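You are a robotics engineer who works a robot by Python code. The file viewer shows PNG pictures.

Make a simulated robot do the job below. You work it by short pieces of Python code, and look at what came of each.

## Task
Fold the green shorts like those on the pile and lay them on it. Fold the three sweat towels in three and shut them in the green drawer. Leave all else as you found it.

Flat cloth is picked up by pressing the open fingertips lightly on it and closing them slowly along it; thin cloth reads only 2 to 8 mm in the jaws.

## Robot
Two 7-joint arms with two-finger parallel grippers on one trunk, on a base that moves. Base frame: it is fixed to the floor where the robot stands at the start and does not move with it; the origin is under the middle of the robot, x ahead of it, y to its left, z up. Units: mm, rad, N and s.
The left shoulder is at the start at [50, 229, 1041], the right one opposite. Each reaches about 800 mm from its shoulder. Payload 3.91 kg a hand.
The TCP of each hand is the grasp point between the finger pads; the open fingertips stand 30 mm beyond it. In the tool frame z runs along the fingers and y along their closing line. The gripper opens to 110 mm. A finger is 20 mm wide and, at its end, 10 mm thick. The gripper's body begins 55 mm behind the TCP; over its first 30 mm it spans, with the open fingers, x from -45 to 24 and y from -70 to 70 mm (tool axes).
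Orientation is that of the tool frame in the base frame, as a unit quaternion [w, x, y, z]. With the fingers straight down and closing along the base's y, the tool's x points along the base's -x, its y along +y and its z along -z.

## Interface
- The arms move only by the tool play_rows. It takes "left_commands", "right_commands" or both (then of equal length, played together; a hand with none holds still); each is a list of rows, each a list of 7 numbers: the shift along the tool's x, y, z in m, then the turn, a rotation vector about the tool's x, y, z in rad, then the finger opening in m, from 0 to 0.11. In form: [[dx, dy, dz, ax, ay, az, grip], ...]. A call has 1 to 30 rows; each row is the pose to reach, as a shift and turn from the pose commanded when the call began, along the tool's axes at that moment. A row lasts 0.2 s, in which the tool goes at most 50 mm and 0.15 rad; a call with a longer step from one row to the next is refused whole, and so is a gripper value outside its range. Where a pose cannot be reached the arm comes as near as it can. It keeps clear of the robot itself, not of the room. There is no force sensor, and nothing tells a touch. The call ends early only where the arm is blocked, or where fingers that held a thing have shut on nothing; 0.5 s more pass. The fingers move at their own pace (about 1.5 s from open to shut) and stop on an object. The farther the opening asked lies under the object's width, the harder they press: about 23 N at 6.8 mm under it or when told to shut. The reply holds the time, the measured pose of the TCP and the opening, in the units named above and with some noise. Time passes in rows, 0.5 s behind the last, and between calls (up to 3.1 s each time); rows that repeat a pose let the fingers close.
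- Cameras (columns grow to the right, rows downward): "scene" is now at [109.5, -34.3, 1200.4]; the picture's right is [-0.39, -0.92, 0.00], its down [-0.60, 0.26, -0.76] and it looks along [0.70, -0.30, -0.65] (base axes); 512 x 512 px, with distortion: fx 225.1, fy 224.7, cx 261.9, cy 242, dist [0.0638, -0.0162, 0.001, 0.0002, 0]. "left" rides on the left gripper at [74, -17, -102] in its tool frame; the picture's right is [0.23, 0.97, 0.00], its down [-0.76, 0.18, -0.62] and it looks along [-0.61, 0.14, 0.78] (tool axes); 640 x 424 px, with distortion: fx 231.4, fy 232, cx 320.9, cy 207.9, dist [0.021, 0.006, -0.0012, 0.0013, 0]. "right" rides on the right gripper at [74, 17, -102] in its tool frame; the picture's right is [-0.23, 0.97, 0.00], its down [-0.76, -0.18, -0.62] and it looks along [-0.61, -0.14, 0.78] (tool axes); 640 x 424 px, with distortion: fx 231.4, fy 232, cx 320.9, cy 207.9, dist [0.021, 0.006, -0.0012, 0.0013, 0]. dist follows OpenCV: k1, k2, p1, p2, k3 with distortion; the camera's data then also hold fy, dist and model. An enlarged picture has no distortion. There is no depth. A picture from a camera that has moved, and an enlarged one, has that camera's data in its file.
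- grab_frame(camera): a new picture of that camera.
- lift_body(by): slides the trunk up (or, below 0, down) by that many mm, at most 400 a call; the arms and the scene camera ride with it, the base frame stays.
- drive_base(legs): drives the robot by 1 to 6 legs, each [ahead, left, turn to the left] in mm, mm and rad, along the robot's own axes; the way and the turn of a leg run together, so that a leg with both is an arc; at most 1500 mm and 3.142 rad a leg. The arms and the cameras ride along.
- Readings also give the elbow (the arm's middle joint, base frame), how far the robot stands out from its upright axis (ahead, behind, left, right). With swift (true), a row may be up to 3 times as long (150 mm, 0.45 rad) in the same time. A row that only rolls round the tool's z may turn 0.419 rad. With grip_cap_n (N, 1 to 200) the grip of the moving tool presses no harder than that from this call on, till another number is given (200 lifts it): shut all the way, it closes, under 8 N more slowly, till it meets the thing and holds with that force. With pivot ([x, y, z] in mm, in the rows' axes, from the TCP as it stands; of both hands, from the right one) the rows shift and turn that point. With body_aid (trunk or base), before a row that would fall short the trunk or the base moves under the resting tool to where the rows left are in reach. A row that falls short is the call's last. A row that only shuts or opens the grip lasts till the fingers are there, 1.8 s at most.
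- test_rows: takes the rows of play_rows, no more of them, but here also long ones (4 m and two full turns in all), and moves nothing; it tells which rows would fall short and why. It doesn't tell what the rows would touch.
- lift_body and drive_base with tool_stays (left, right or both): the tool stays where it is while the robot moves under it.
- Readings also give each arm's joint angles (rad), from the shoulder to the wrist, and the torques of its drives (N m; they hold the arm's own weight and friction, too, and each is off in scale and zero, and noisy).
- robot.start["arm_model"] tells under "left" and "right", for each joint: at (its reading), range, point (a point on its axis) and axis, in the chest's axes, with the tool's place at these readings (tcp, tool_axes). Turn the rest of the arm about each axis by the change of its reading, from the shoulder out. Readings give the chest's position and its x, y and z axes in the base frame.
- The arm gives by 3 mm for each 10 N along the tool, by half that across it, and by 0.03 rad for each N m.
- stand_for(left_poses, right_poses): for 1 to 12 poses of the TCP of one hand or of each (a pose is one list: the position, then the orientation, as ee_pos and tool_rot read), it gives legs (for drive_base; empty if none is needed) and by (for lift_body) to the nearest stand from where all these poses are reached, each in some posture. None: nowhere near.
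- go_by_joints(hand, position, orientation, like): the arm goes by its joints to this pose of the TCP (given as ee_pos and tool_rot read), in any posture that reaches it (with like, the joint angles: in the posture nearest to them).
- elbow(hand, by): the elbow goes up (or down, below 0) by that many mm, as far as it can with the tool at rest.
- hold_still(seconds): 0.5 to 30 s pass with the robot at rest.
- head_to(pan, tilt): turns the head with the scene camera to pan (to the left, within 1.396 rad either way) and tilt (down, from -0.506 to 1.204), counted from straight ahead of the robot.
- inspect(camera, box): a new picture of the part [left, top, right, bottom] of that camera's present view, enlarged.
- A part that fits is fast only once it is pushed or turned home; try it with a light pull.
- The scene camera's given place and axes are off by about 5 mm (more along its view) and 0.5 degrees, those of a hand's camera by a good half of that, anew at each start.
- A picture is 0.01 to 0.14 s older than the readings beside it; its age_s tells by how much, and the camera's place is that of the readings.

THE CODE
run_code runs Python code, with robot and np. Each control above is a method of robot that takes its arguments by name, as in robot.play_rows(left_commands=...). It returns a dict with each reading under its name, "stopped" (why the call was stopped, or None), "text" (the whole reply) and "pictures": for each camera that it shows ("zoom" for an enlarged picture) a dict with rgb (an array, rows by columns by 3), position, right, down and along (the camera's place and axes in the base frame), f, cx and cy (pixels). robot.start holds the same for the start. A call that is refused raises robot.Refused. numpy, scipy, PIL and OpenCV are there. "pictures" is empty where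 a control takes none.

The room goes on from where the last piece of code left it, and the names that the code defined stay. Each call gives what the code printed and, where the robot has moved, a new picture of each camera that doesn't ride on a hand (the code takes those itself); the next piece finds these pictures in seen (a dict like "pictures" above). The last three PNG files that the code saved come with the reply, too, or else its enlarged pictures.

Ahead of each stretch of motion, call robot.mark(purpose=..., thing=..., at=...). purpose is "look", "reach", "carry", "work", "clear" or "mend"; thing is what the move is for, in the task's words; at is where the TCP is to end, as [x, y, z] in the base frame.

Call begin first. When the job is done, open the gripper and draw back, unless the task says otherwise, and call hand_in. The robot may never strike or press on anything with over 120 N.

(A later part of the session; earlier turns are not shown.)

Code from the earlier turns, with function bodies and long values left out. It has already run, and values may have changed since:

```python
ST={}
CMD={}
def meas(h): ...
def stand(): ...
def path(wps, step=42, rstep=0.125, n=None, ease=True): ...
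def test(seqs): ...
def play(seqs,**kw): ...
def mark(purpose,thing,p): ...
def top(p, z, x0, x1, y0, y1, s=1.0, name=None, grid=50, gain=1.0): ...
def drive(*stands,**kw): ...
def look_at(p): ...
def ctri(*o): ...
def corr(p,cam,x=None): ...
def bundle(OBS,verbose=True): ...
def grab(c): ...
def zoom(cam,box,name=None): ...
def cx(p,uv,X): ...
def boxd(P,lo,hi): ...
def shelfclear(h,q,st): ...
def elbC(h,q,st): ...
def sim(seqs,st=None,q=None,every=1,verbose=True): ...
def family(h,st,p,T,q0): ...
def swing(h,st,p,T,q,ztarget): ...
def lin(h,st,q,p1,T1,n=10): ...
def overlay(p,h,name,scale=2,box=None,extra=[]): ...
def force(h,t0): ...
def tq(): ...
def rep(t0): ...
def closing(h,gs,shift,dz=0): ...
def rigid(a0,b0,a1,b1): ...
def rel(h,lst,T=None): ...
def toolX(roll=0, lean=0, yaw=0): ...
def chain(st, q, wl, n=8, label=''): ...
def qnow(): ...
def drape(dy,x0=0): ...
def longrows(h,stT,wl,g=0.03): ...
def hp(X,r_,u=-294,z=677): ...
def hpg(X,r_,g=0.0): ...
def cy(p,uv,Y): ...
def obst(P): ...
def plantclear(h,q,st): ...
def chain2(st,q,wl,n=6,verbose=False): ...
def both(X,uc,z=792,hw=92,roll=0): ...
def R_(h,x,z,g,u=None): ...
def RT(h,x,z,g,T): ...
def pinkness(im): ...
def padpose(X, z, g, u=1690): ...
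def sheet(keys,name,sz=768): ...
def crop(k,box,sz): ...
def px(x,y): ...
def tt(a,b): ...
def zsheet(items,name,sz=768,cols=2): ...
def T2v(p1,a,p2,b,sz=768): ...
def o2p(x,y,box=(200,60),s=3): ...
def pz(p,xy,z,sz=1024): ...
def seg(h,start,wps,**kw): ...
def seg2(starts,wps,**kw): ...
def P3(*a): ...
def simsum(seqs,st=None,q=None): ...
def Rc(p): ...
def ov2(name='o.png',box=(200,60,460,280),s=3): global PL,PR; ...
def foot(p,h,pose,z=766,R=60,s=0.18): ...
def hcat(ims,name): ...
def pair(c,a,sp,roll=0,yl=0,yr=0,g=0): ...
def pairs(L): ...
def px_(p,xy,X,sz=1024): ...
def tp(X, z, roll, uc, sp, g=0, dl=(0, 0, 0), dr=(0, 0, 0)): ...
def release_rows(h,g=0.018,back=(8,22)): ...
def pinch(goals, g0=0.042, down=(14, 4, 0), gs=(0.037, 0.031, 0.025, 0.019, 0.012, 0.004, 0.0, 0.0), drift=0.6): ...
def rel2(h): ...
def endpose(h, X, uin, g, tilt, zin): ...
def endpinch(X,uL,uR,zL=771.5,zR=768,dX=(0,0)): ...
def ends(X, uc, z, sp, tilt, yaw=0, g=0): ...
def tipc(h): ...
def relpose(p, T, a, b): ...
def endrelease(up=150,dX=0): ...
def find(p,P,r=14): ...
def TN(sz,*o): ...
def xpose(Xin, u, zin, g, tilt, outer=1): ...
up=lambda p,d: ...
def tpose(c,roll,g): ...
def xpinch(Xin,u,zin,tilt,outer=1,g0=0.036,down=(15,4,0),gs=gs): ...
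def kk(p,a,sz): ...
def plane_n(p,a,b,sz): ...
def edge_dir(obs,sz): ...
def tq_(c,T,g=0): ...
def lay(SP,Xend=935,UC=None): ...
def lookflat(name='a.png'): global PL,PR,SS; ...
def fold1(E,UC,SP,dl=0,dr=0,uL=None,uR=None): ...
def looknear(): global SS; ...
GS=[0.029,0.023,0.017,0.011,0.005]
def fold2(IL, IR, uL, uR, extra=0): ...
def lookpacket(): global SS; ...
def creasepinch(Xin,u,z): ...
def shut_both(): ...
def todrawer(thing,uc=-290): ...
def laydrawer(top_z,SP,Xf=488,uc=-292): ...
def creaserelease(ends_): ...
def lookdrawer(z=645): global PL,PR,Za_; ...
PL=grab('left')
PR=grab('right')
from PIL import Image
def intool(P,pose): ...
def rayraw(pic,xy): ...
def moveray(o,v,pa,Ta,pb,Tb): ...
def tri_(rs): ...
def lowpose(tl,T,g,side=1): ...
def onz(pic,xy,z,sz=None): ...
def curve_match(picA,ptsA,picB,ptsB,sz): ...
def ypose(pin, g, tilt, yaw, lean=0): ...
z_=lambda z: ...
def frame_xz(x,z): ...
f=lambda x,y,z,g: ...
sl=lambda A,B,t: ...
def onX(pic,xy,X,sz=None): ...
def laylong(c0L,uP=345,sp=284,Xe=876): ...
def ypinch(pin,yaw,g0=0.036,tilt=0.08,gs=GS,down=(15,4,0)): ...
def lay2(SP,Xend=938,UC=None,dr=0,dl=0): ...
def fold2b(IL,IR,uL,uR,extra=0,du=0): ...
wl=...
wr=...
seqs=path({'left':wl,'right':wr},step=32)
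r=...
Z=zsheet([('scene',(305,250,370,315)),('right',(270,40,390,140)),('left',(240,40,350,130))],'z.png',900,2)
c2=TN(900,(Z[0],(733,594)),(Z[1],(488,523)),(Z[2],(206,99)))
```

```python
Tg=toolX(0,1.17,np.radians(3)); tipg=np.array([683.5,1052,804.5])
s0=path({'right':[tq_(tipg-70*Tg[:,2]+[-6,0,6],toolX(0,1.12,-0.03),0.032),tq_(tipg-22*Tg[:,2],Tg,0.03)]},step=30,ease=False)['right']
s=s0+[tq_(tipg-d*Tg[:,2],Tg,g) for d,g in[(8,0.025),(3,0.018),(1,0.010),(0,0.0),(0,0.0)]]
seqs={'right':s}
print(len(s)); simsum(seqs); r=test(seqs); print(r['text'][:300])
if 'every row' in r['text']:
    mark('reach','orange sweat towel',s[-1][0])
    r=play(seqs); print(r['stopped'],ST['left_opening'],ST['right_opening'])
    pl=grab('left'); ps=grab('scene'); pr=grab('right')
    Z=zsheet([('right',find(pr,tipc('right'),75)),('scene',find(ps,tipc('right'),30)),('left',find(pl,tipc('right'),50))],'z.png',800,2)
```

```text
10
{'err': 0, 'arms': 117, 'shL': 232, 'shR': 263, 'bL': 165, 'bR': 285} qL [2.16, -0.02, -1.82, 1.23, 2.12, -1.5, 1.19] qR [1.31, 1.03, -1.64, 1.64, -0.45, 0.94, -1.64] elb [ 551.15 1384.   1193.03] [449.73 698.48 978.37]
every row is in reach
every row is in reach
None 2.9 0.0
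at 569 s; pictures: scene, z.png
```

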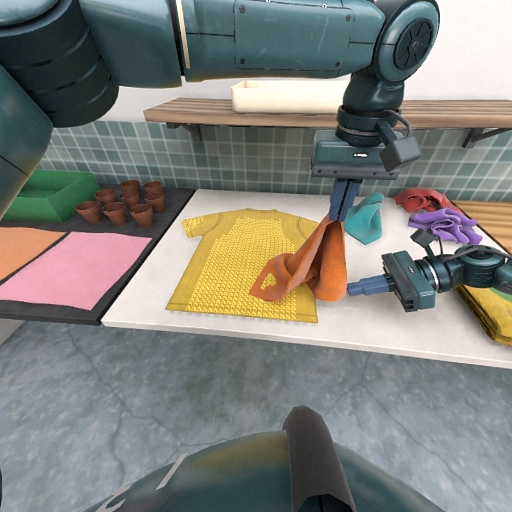

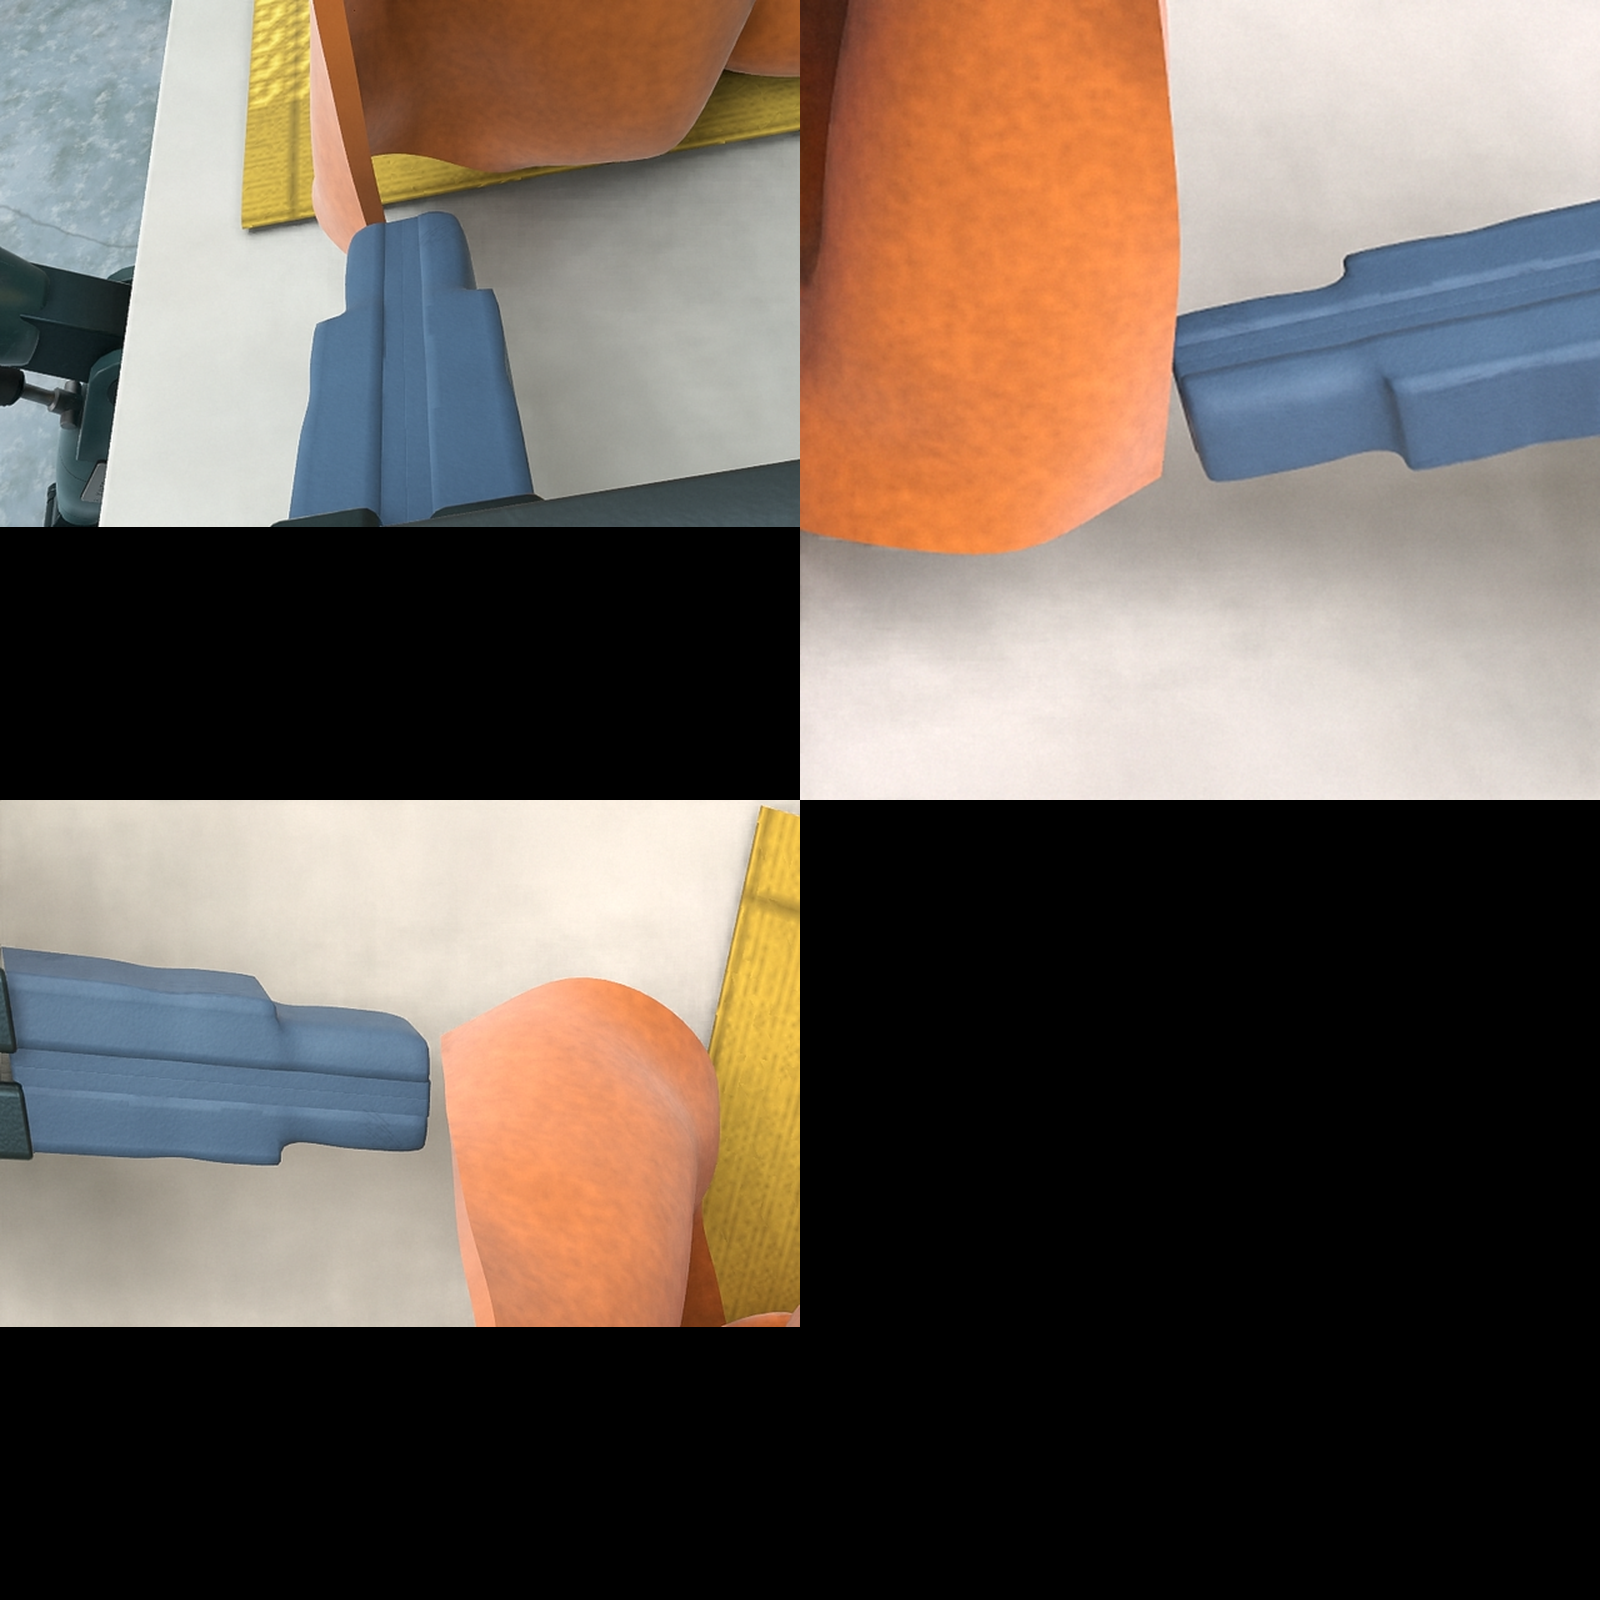

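```python
s=[tq_(tipg-d*Tg[:,2]+[dx,0,0],Tg,g) for d,dx,g in[(8,0,0.004),(18,-1,0.016),(24,-3,0.028),(25,-4,0.034),(25,-4,0.034)]]
mark('mend','orange sweat towel',s[-1][0])
r=play({'right':s}); print(r['stopped'],ST['left_opening'],ST['right_opening'])
pl=grab('left'); ps=grab('scene'); pr=grab('right')
Z=zsheet([('right',find(pr,tipg,75)),('scene',find(ps,tipg,30)),('left',find(pl,tipg,50))],'z.png',800,2)
```

```text
None 2.9 34.6
at 571 s; pictures: scene, z.png
```

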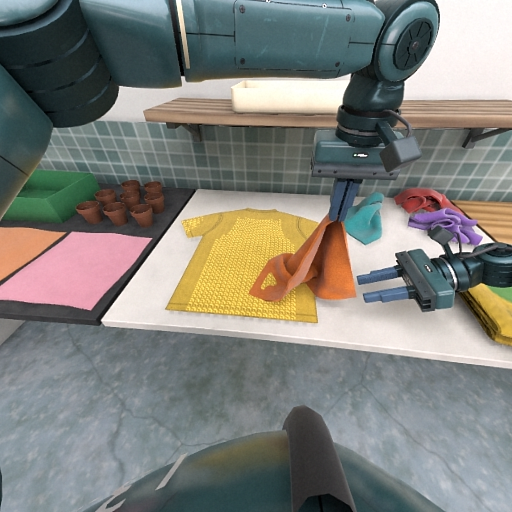

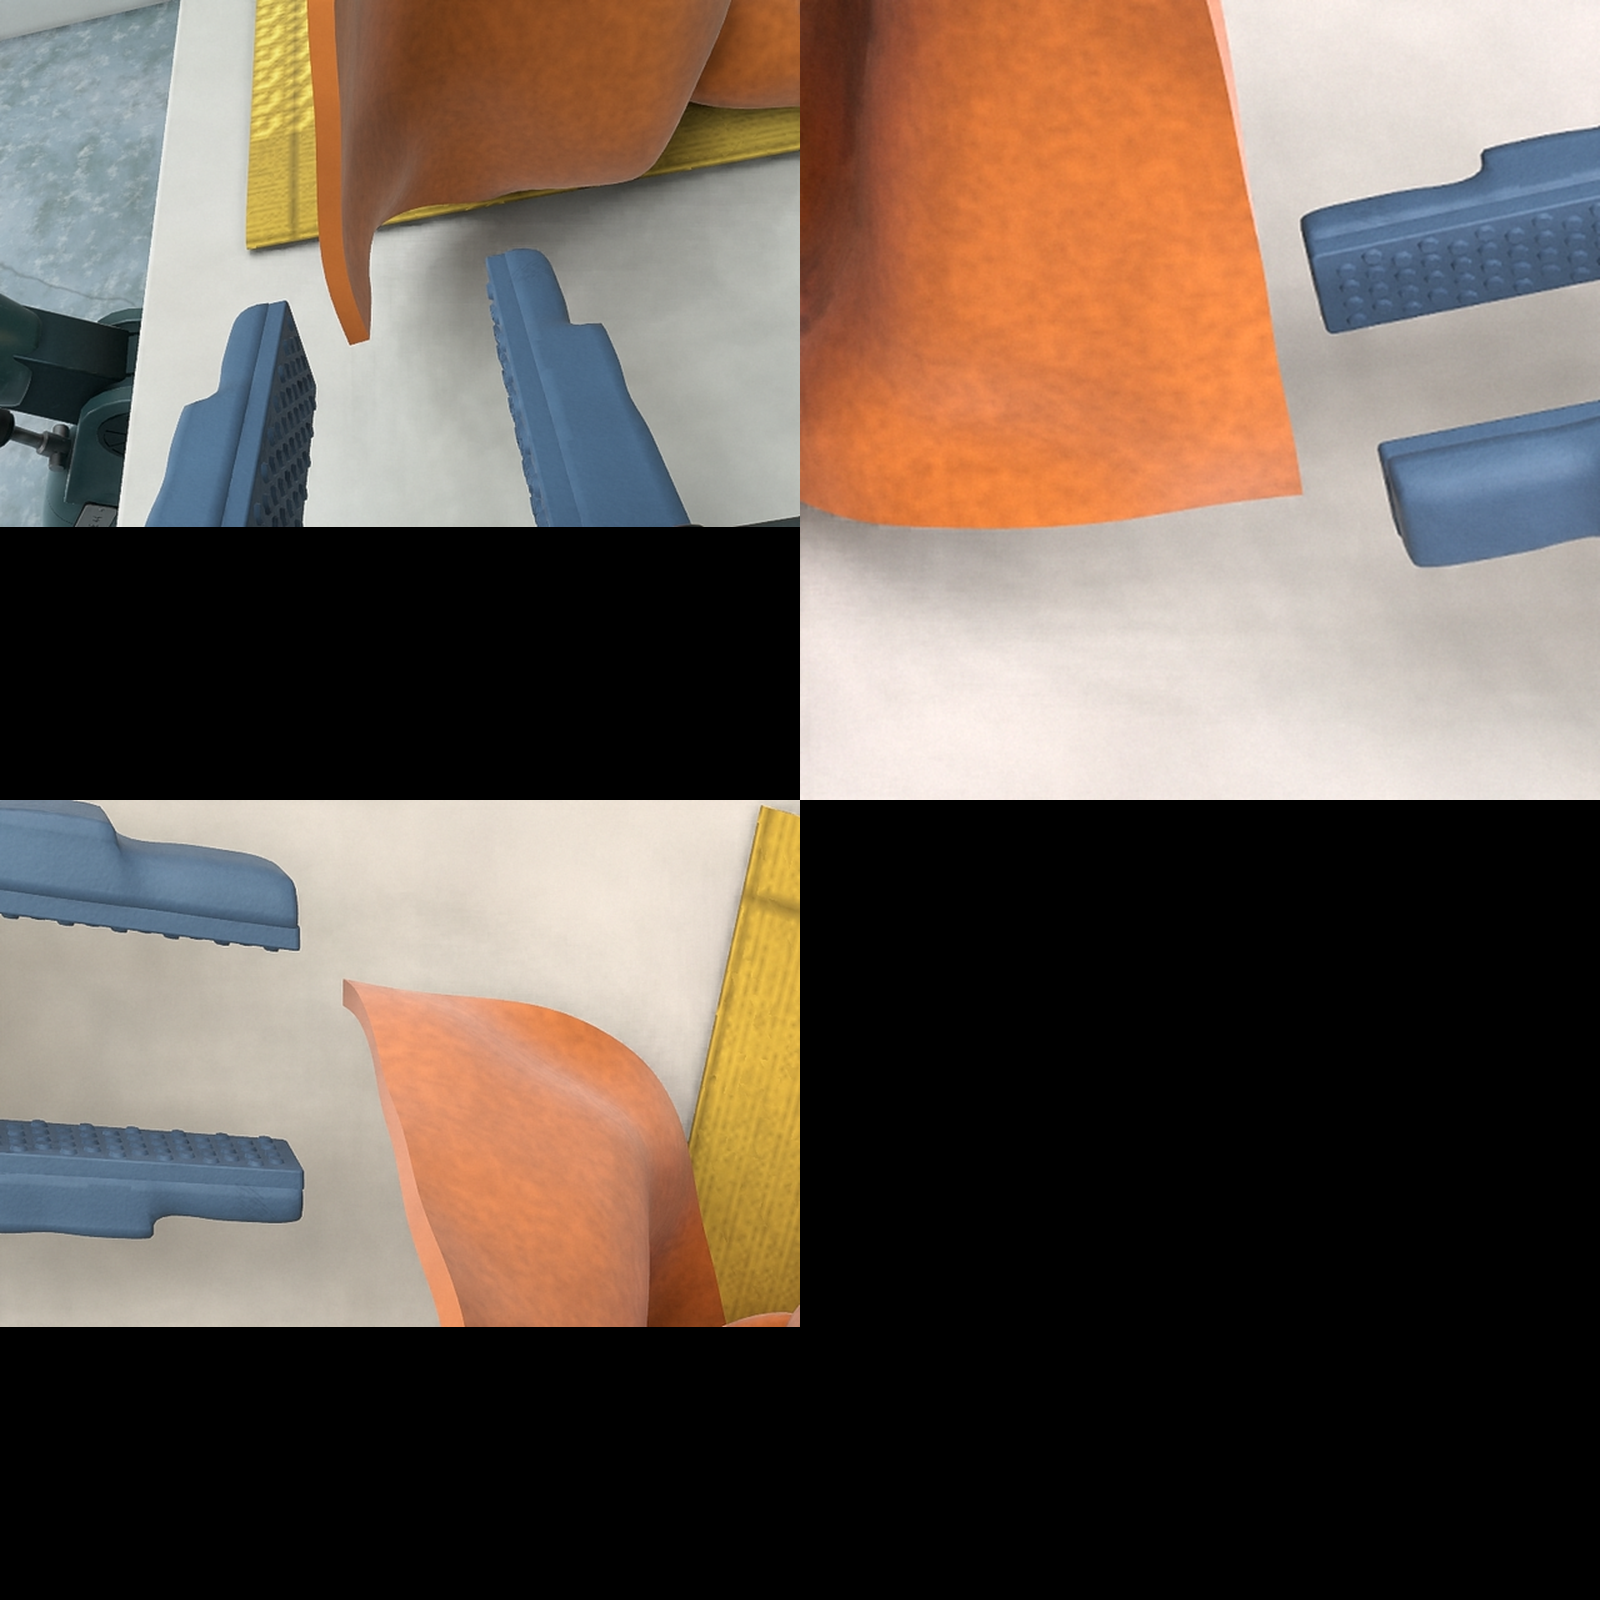

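```python
cur=meas('right')
c2=TN(800,(Z[0],(351,345)),(Z[1],(503,494)),(Z[2],(344,179))); print(c2,intool(c2[0],cur))
for nm,a,b,c in [('near(10,-17,30)',(287,301),(579,444),(300,150)),('far(10,17,30)',(487,256),(508,250),(303,370))]:
    Pt=TN(800,(Z[0],a),(Z[1],b),(Z[2],c)); print(nm,intool(Pt[0],cur),Pt[1])
for r_ in curve_match(Z[1],[(492,430),(480,360),(465,280)],Z[0],[(351,345),(335,305),(322,260),(318,200),(315,120),(310,40)],800): print('short',intool(r_[0],cur))
```

```text
(array([ 672.14, 1038.36,  799.53]), [1.5, 0.6, 1.0]) [-9.97 -8.22 44.45]
near(10,-17,30) [  8.63 -15.43  32.4 ] [1.5, 0.5, 1.0]
far(10,17,30) [ 9.21 22.06 32.68] [1.5, 1.3, 0.3]
short [  9.76 -10.14  43.74]
short [23.04 -7.21 42.73]
short [37.37 -3.66 41.71]
at 571 s; pictures: none, as the robot has not moved
```

```python
p,T=CMD['right']
f=lambda x,y,z,g:(p+T@np.array([x,y,z]),T,g)
s=[f(2,-7,1,0.034),f(3.5,-12,7,0.034),f(3.5,-12,19,0.034),f(3.5,-12,27,0.030),f(3.5,-12,29.5,0.023),f(3.5,-12,30,0.015),f(3.5,-12,30,0.007),f(3.5,-12,30.5,0.0),f(3.5,-12,30.5,0.0)]
mark('reach','orange sweat towel',s[-1][0])
r=play({'right':s}); print(r['stopped'],ST['left_opening'],ST['right_opening'])
pl=grab('left'); ps=grab('scene'); pr=grab('right')
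Z=zsheet([('right',find(pr,tipc('right'),75)),('scene',find(ps,tipc('right'),30))],'z.png',800,2)
print(tipc('left'),tipc('right'),np.linalg.norm(tipc('left')-tipc('right')))
```

```text
None 2.9 2.9
[ 700. 1110.  978.] [ 667.18 1057.79  805.58] 183.1188372364235
at 574 s; pictures: scene, z.png
```

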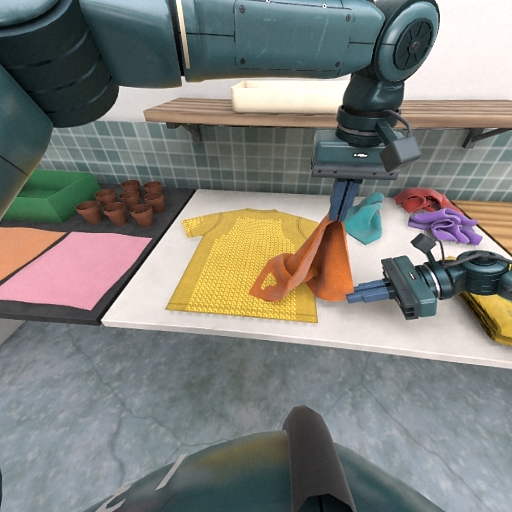

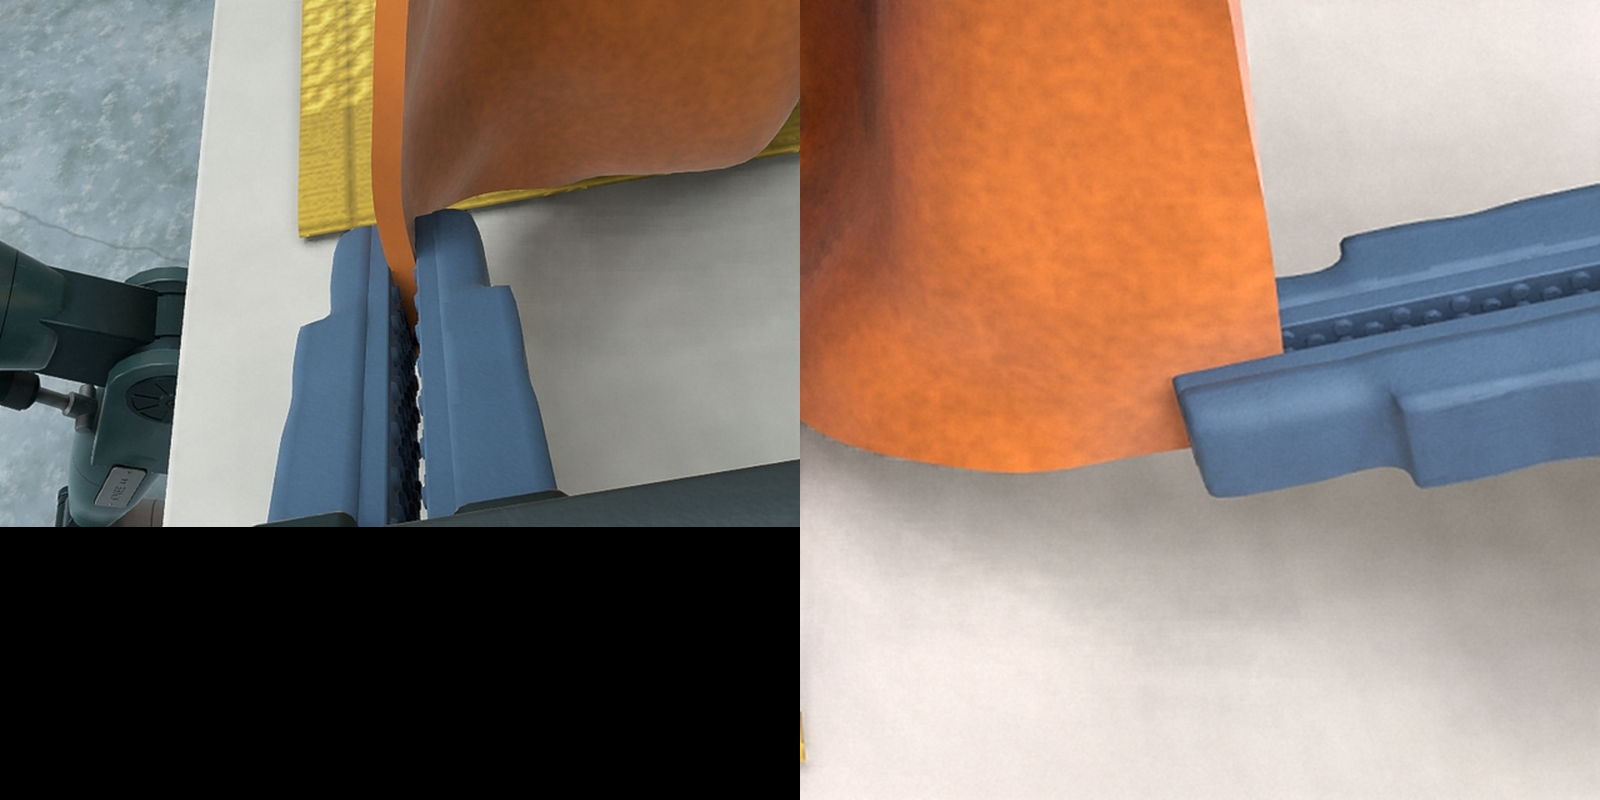

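```python
cL,cR=tipc('left'),tipc('right'); TL0,TR0=CMD['left'][1],CMD['right'][1]
T1=toolX(0)
m0=(cL+cR)/2; m1=np.array([548,stand()[1],1062.])
wl=[];wr=[]
for t,ph,d,dx,tm in[(0.25,36,190,-28,0.2),(0.5,57,198,-20,0.45),(0.75,76,208,-10,0.72),(1,90,218,0,1)]:
    m=m0+(m1-m0)*np.array([tm**1.3,tm,tm**0.8]); v=np.array([dx,-np.sin(np.radians(ph))*d,-np.cos(np.radians(ph))*d])
    wl.append(tq_(m-v/2,sl(TL0,T1,t),0)); wr.append(tq_(m+v/2,sl(TR0,T1,t),0))
seqs=path({'left':wl,'right':wr},step=34)
print(len(seqs['left']),[round(np.linalg.norm((a[0]+30*a[1][:,2])-(b[0]+30*b[1][:,2]))) for a,b in zip(seqs['left'],seqs['right'])]); simsum(seqs); r=test(seqs); print(r['text'][:300])
```

```text
15 [185, 188, 191, 192, 194, 195, 198, 201, 203, 206, 209, 213, 215, 217, 218]
{'err': 0, 'arms': 58, 'shL': 235, 'shR': 258, 'bL': 95, 'bR': 95} qL [2.22, 0.63, -1.42, 1.92, 2.28, -1.85, -0.11] qR [2.45, 0.6, -1.7, 1.9, -0.76, 1.69, -0.28] elb [ 500.65 1577.07 1187.86] [ 453.64  796.47 1230.91]
every row is in reach
every row is in reach
at 574 s; pictures: scene
```

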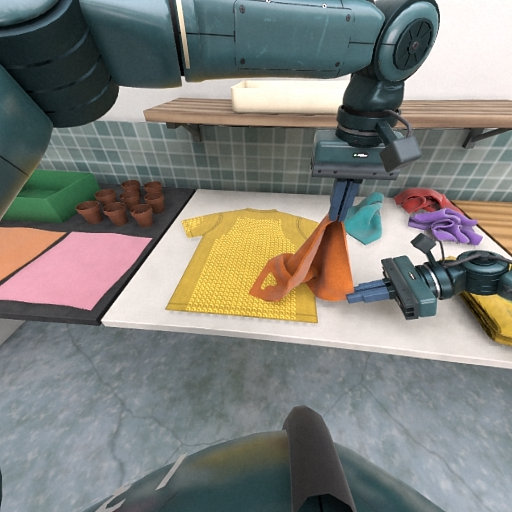

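```python
mark('work','orange sweat towel',wr[-1][0])
r=play(seqs); print(r['stopped'],ST['left_opening'],ST['right_opening'])
pl=grab('left'); ps=grab('scene'); pr=grab('right')
Z=zsheet([('scene',(130,130,430,440))],'z.png',900,1)
hcat([Image.fromarray(pl['rgb']).resize((960,636),Image.LANCZOS),Image.fromarray(pr['rgb']).resize((960,636),Image.LANCZOS)],'a.png')
```

```text
None 2.9 2.9
at 578 s; pictures: scene, z.png, a.png
```

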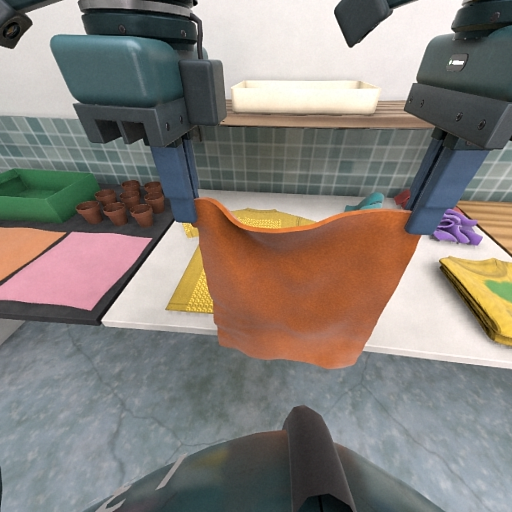

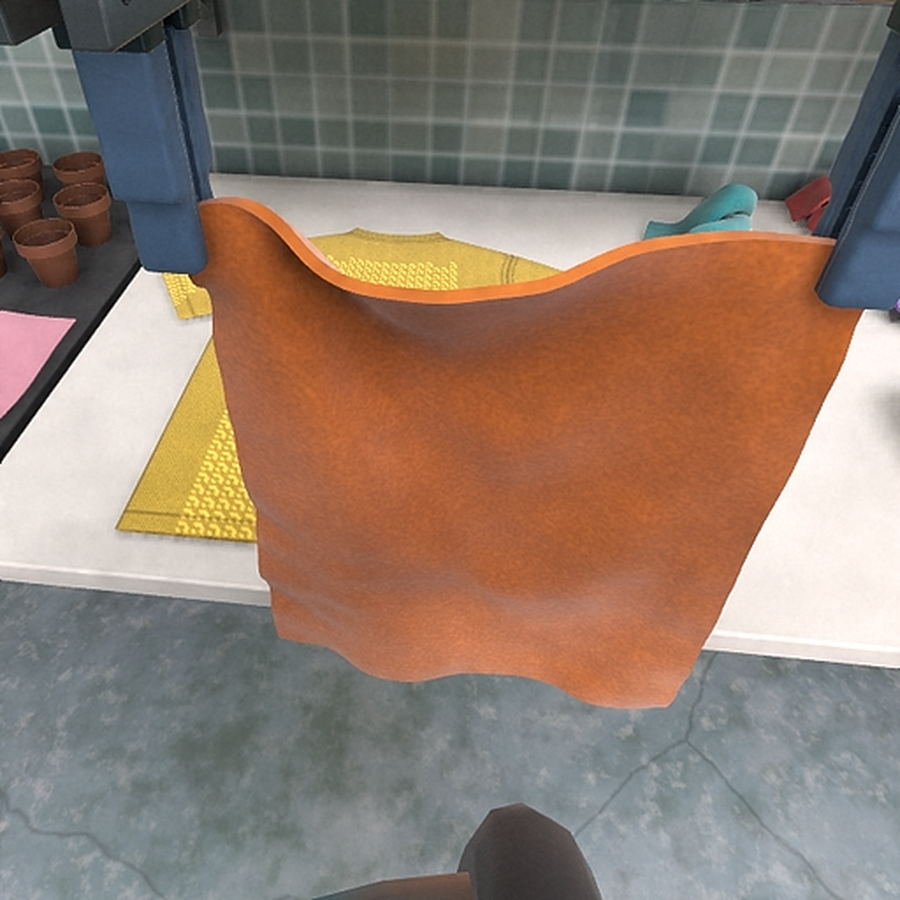

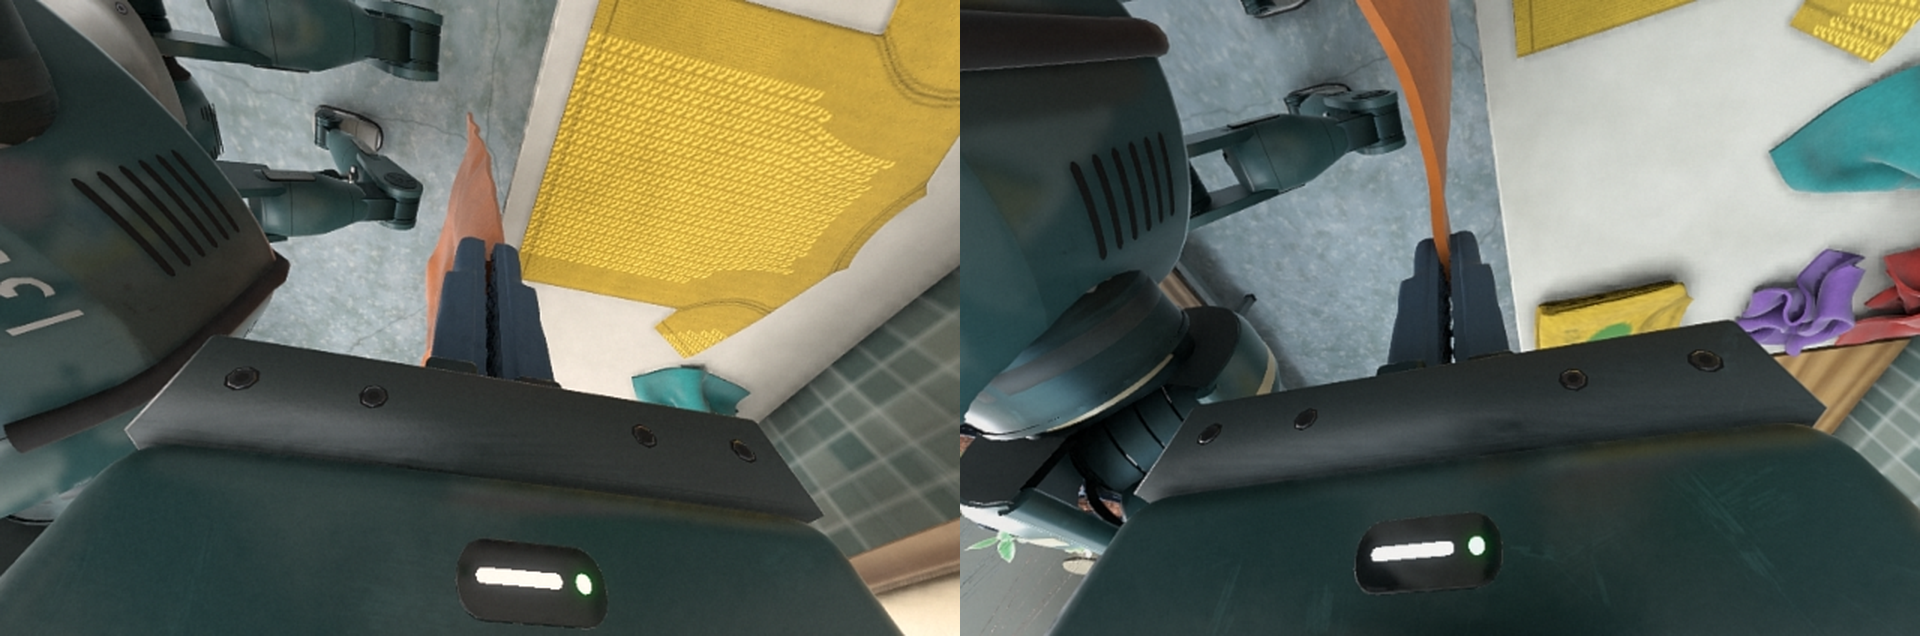

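```python
mark('carry','orange sweat towel',(935,370,815))
r=drive((225,255,0.0)); print(stand(),ST['left_opening'],ST['right_opening'],tipc('left'),tipc('right'))
SP=229
seqs,UC=lay2(SP,Xend=934,dr=3)
simsum(seqs); r=test(seqs); print(r['text'][:300])
if 'every row' in r['text'] and abs(stand()[0]-225)<25:
    mark('work','orange sweat towel',seqs['left'][-1][0])
    r=play(seqs); print(r['stopped'],ST['left_opening'],ST['right_opening'])
    lookflat()
```

```text
(np.float64(244.41470111504262), np.float64(196.02230454426453), np.float64(0.038560331767856115), np.float64(1026.6)) 2.9 2.9 [ 548.75  322.08 1061.9 ] [ 560.75  105.16 1061.9 ]
{'err': 0, 'arms': 61, 'shL': 255, 'shR': 427, 'bL': 105, 'bR': 103} qL [1.59, 0.29, -1.81, 1.11, 1.19, -0.98, -0.6] qR [1.76, 0.32, -2.11, 1.2, -1.78, 0.84, -0.46] elb [ 585.54  507.58 1026.69] [ 602.15 -102.1  1071.77]
every row is in reach
every row is in reach
None 2.9 2.9
at 590 s; pictures: scene, a.png
```

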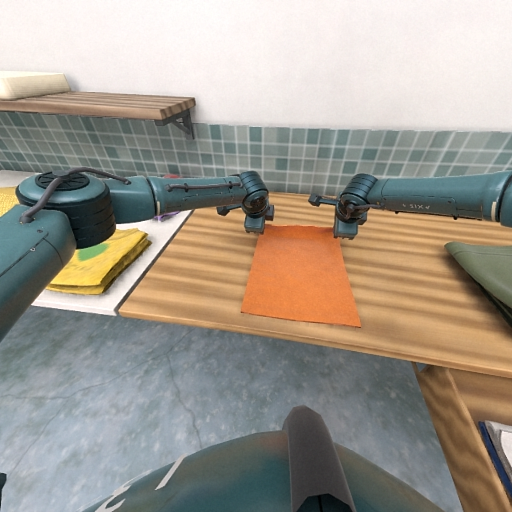

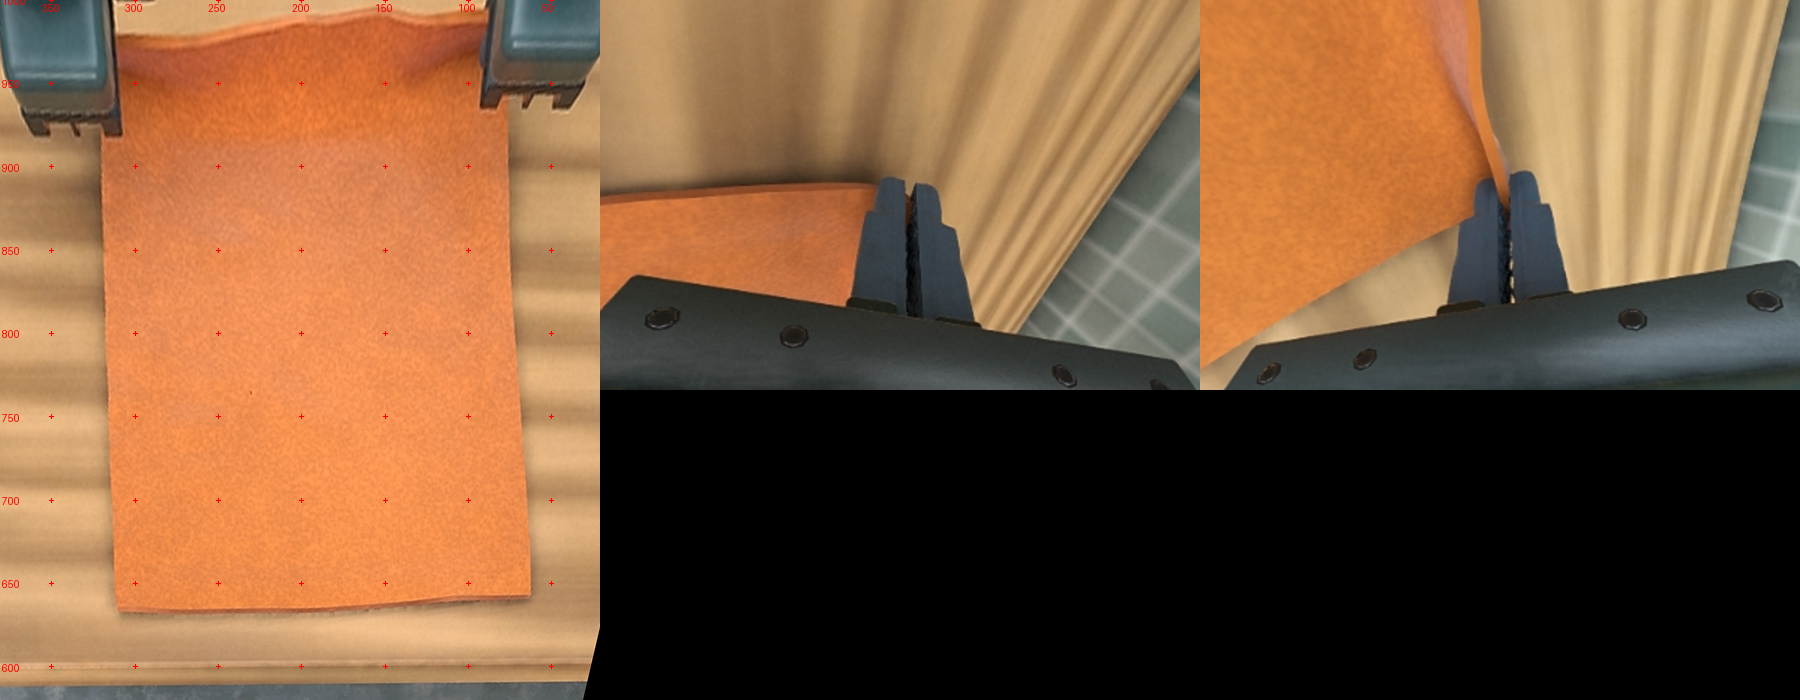

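```python
uL=310; uR=60; UC=196
s1,s2,goals=fold1(640,UC,SP,-1,2.5,uL,uR)
seqs={h:s1[h]+s2[h] for h in s1}
print(len(s1['left']),len(s2['left'])); simsum(seqs); r=test(seqs); print(r['text'][:300])
if 'every row' in r['text']:
    mark('work','orange sweat towel',s1['left'][-1][0])
    r=play(s1); print(r['stopped'],ST['left_opening'],ST['right_opening'])
    mark('reach','orange sweat towel',goals['left'][0])
    r=play(s2); print(r['stopped'],ST['left_opening'],ST['right_opening'])
    looknear()
```

```text
11 10
{'err': 0, 'arms': 62, 'shL': 252, 'shR': 428, 'bL': 184, 'bR': 195} qL [1.7, 0.54, -1.78, 1.96, 1.54, -1.38, -0.2] qR [1.98, 0.63, -2.12, 2.05, -1.48, 1.14, -0.21] elb [ 553.48  581.18 1057.24] [ 552.73 -189.64 1120.8 ]
every row is in reach
every row is in reach
None 2.9 2.9
None 35.8 35.8
at 596 s; pictures: scene, o.png, a.png
```

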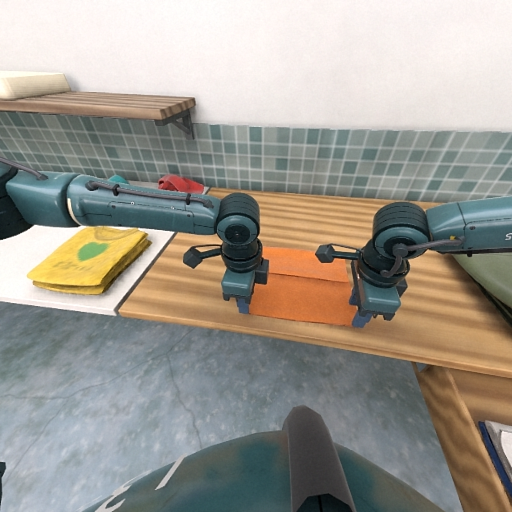

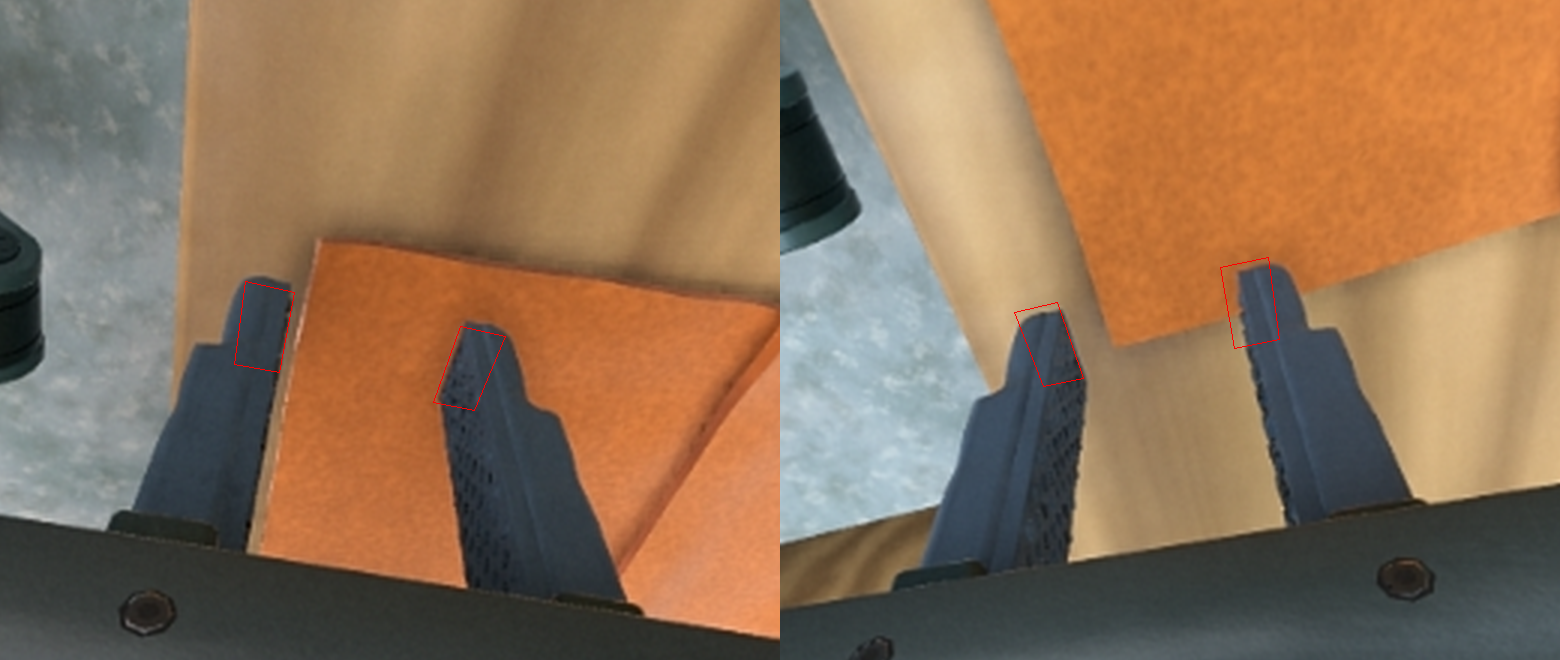

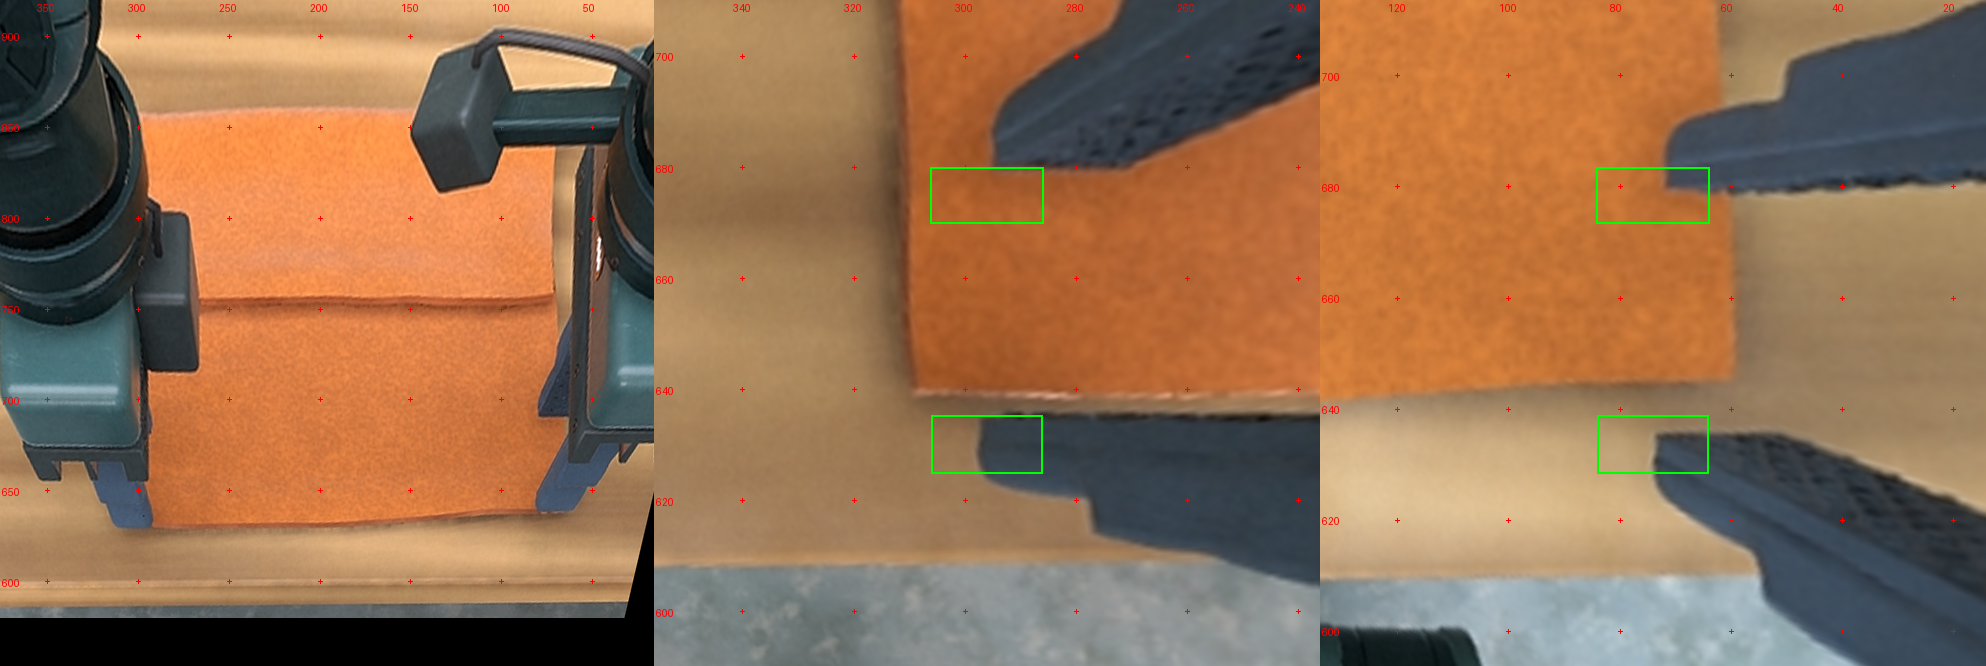

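```python
uL=309; uR=60
seqs={'left':xpinch(639+29,uL-13.5,763.3,0.08,-1,0.035,gs=GS),'right':xpinch(645+29,uR+13.5,760.3,0.08,-1,0.035,gs=GS)}
r=play(seqs); print(r['stopped'],ST['left_opening'],ST['right_opening'],[meas(h)[0]-CMD[h][0] for h in seqs])
ov2()
SS=zoom('scene',[200,195,385,345]); hcat([top(SS,768,580,920,UC-180,UC+180,s=0.55),top(PL,768,620,900,230,360,s=0.45),top(PR,766,620,900,20,170,s=0.45)],'a.png')
```

```text
None 3.8 4.5 [array([-1.05, -0.3 ,  2.  ]), array([-0.16, -0.13,  0.4 ])]
at 598 s; pictures: scene, o.png, a.png
```

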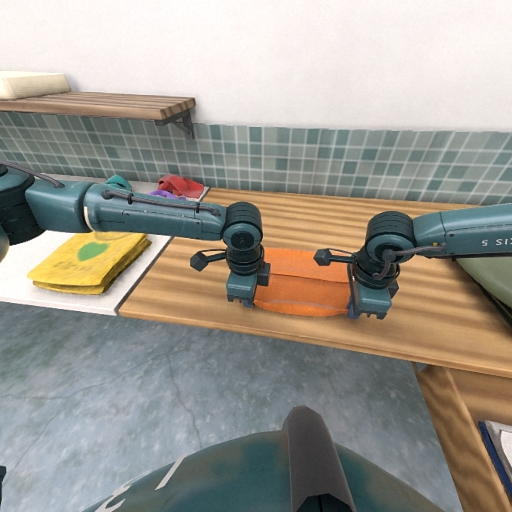

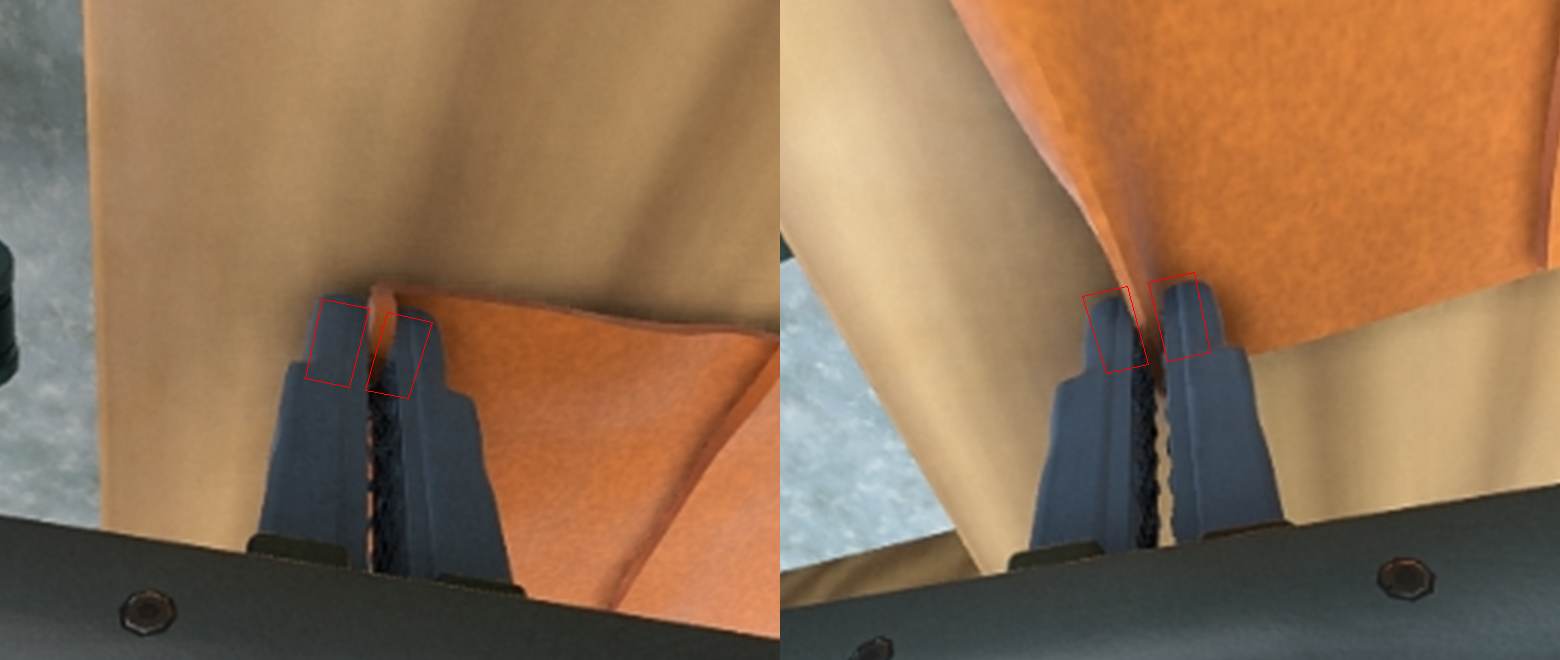

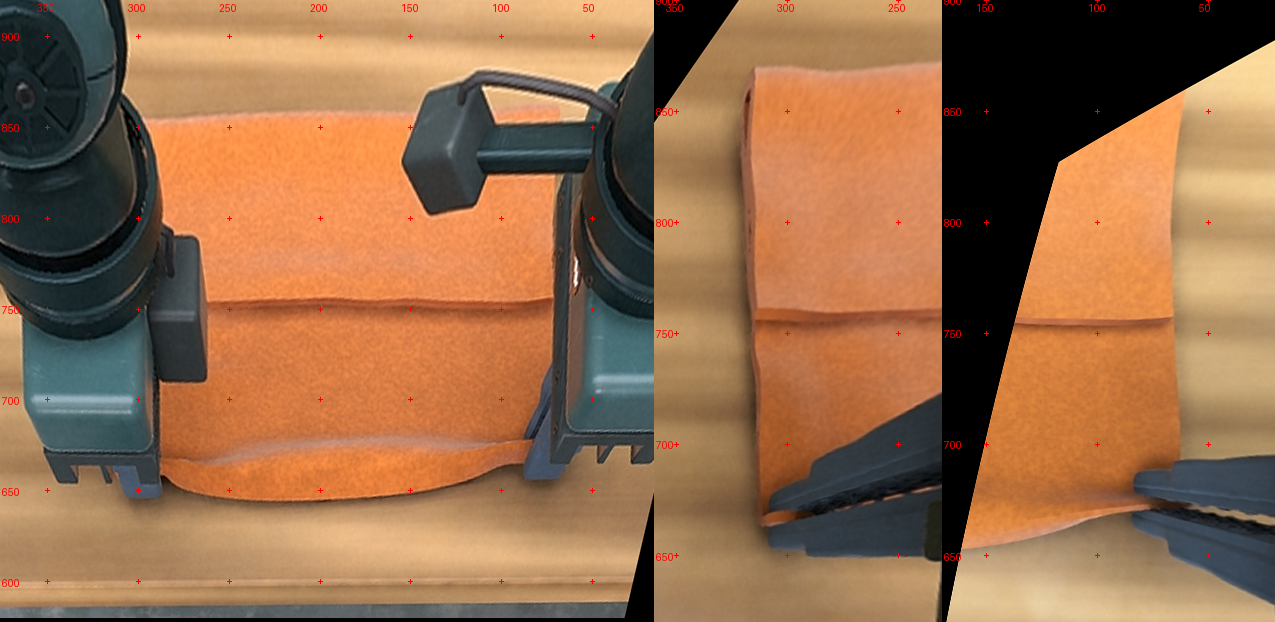

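```python
uL=314; uR=66
s1,s2,goals=fold2b(757.5,759,uL,uR,extra=1.5,du=5)
seqs={h:s1[h]+s2[h] for h in s1}
print(len(s1['left']),len(s2['left'])); simsum(seqs); r=test(seqs); print(r['text'][:300])
if 'every row' in r['text']:
    mark('work','orange sweat towel',s1['left'][-1][0])
    r=play(s1); print(r['stopped'],ST['left_opening'],ST['right_opening'])
    mark('reach','orange sweat towel',goals['left'][0])
    r=play(s2); print(r['stopped'],ST['left_opening'],ST['right_opening'])
    lookpacket()
```

```text
11 10
{'err': 0, 'arms': 38, 'shL': 257, 'shR': 429, 'bL': 202, 'bR': 215} qL [1.7, 0.41, -1.79, 1.56, 1.52, -1.32, -0.44] qR [1.93, 0.47, -2.12, 1.66, -1.45, 1.1, -0.42] elb [ 571.44  542.94 1059.9 ] [ 576.79 -146.23 1116.1 ]
every row is in reach
every row is in reach
None 3.8 4.5
None 48.3 47.7
at 604 s; pictures: scene, o.png, a.png
```

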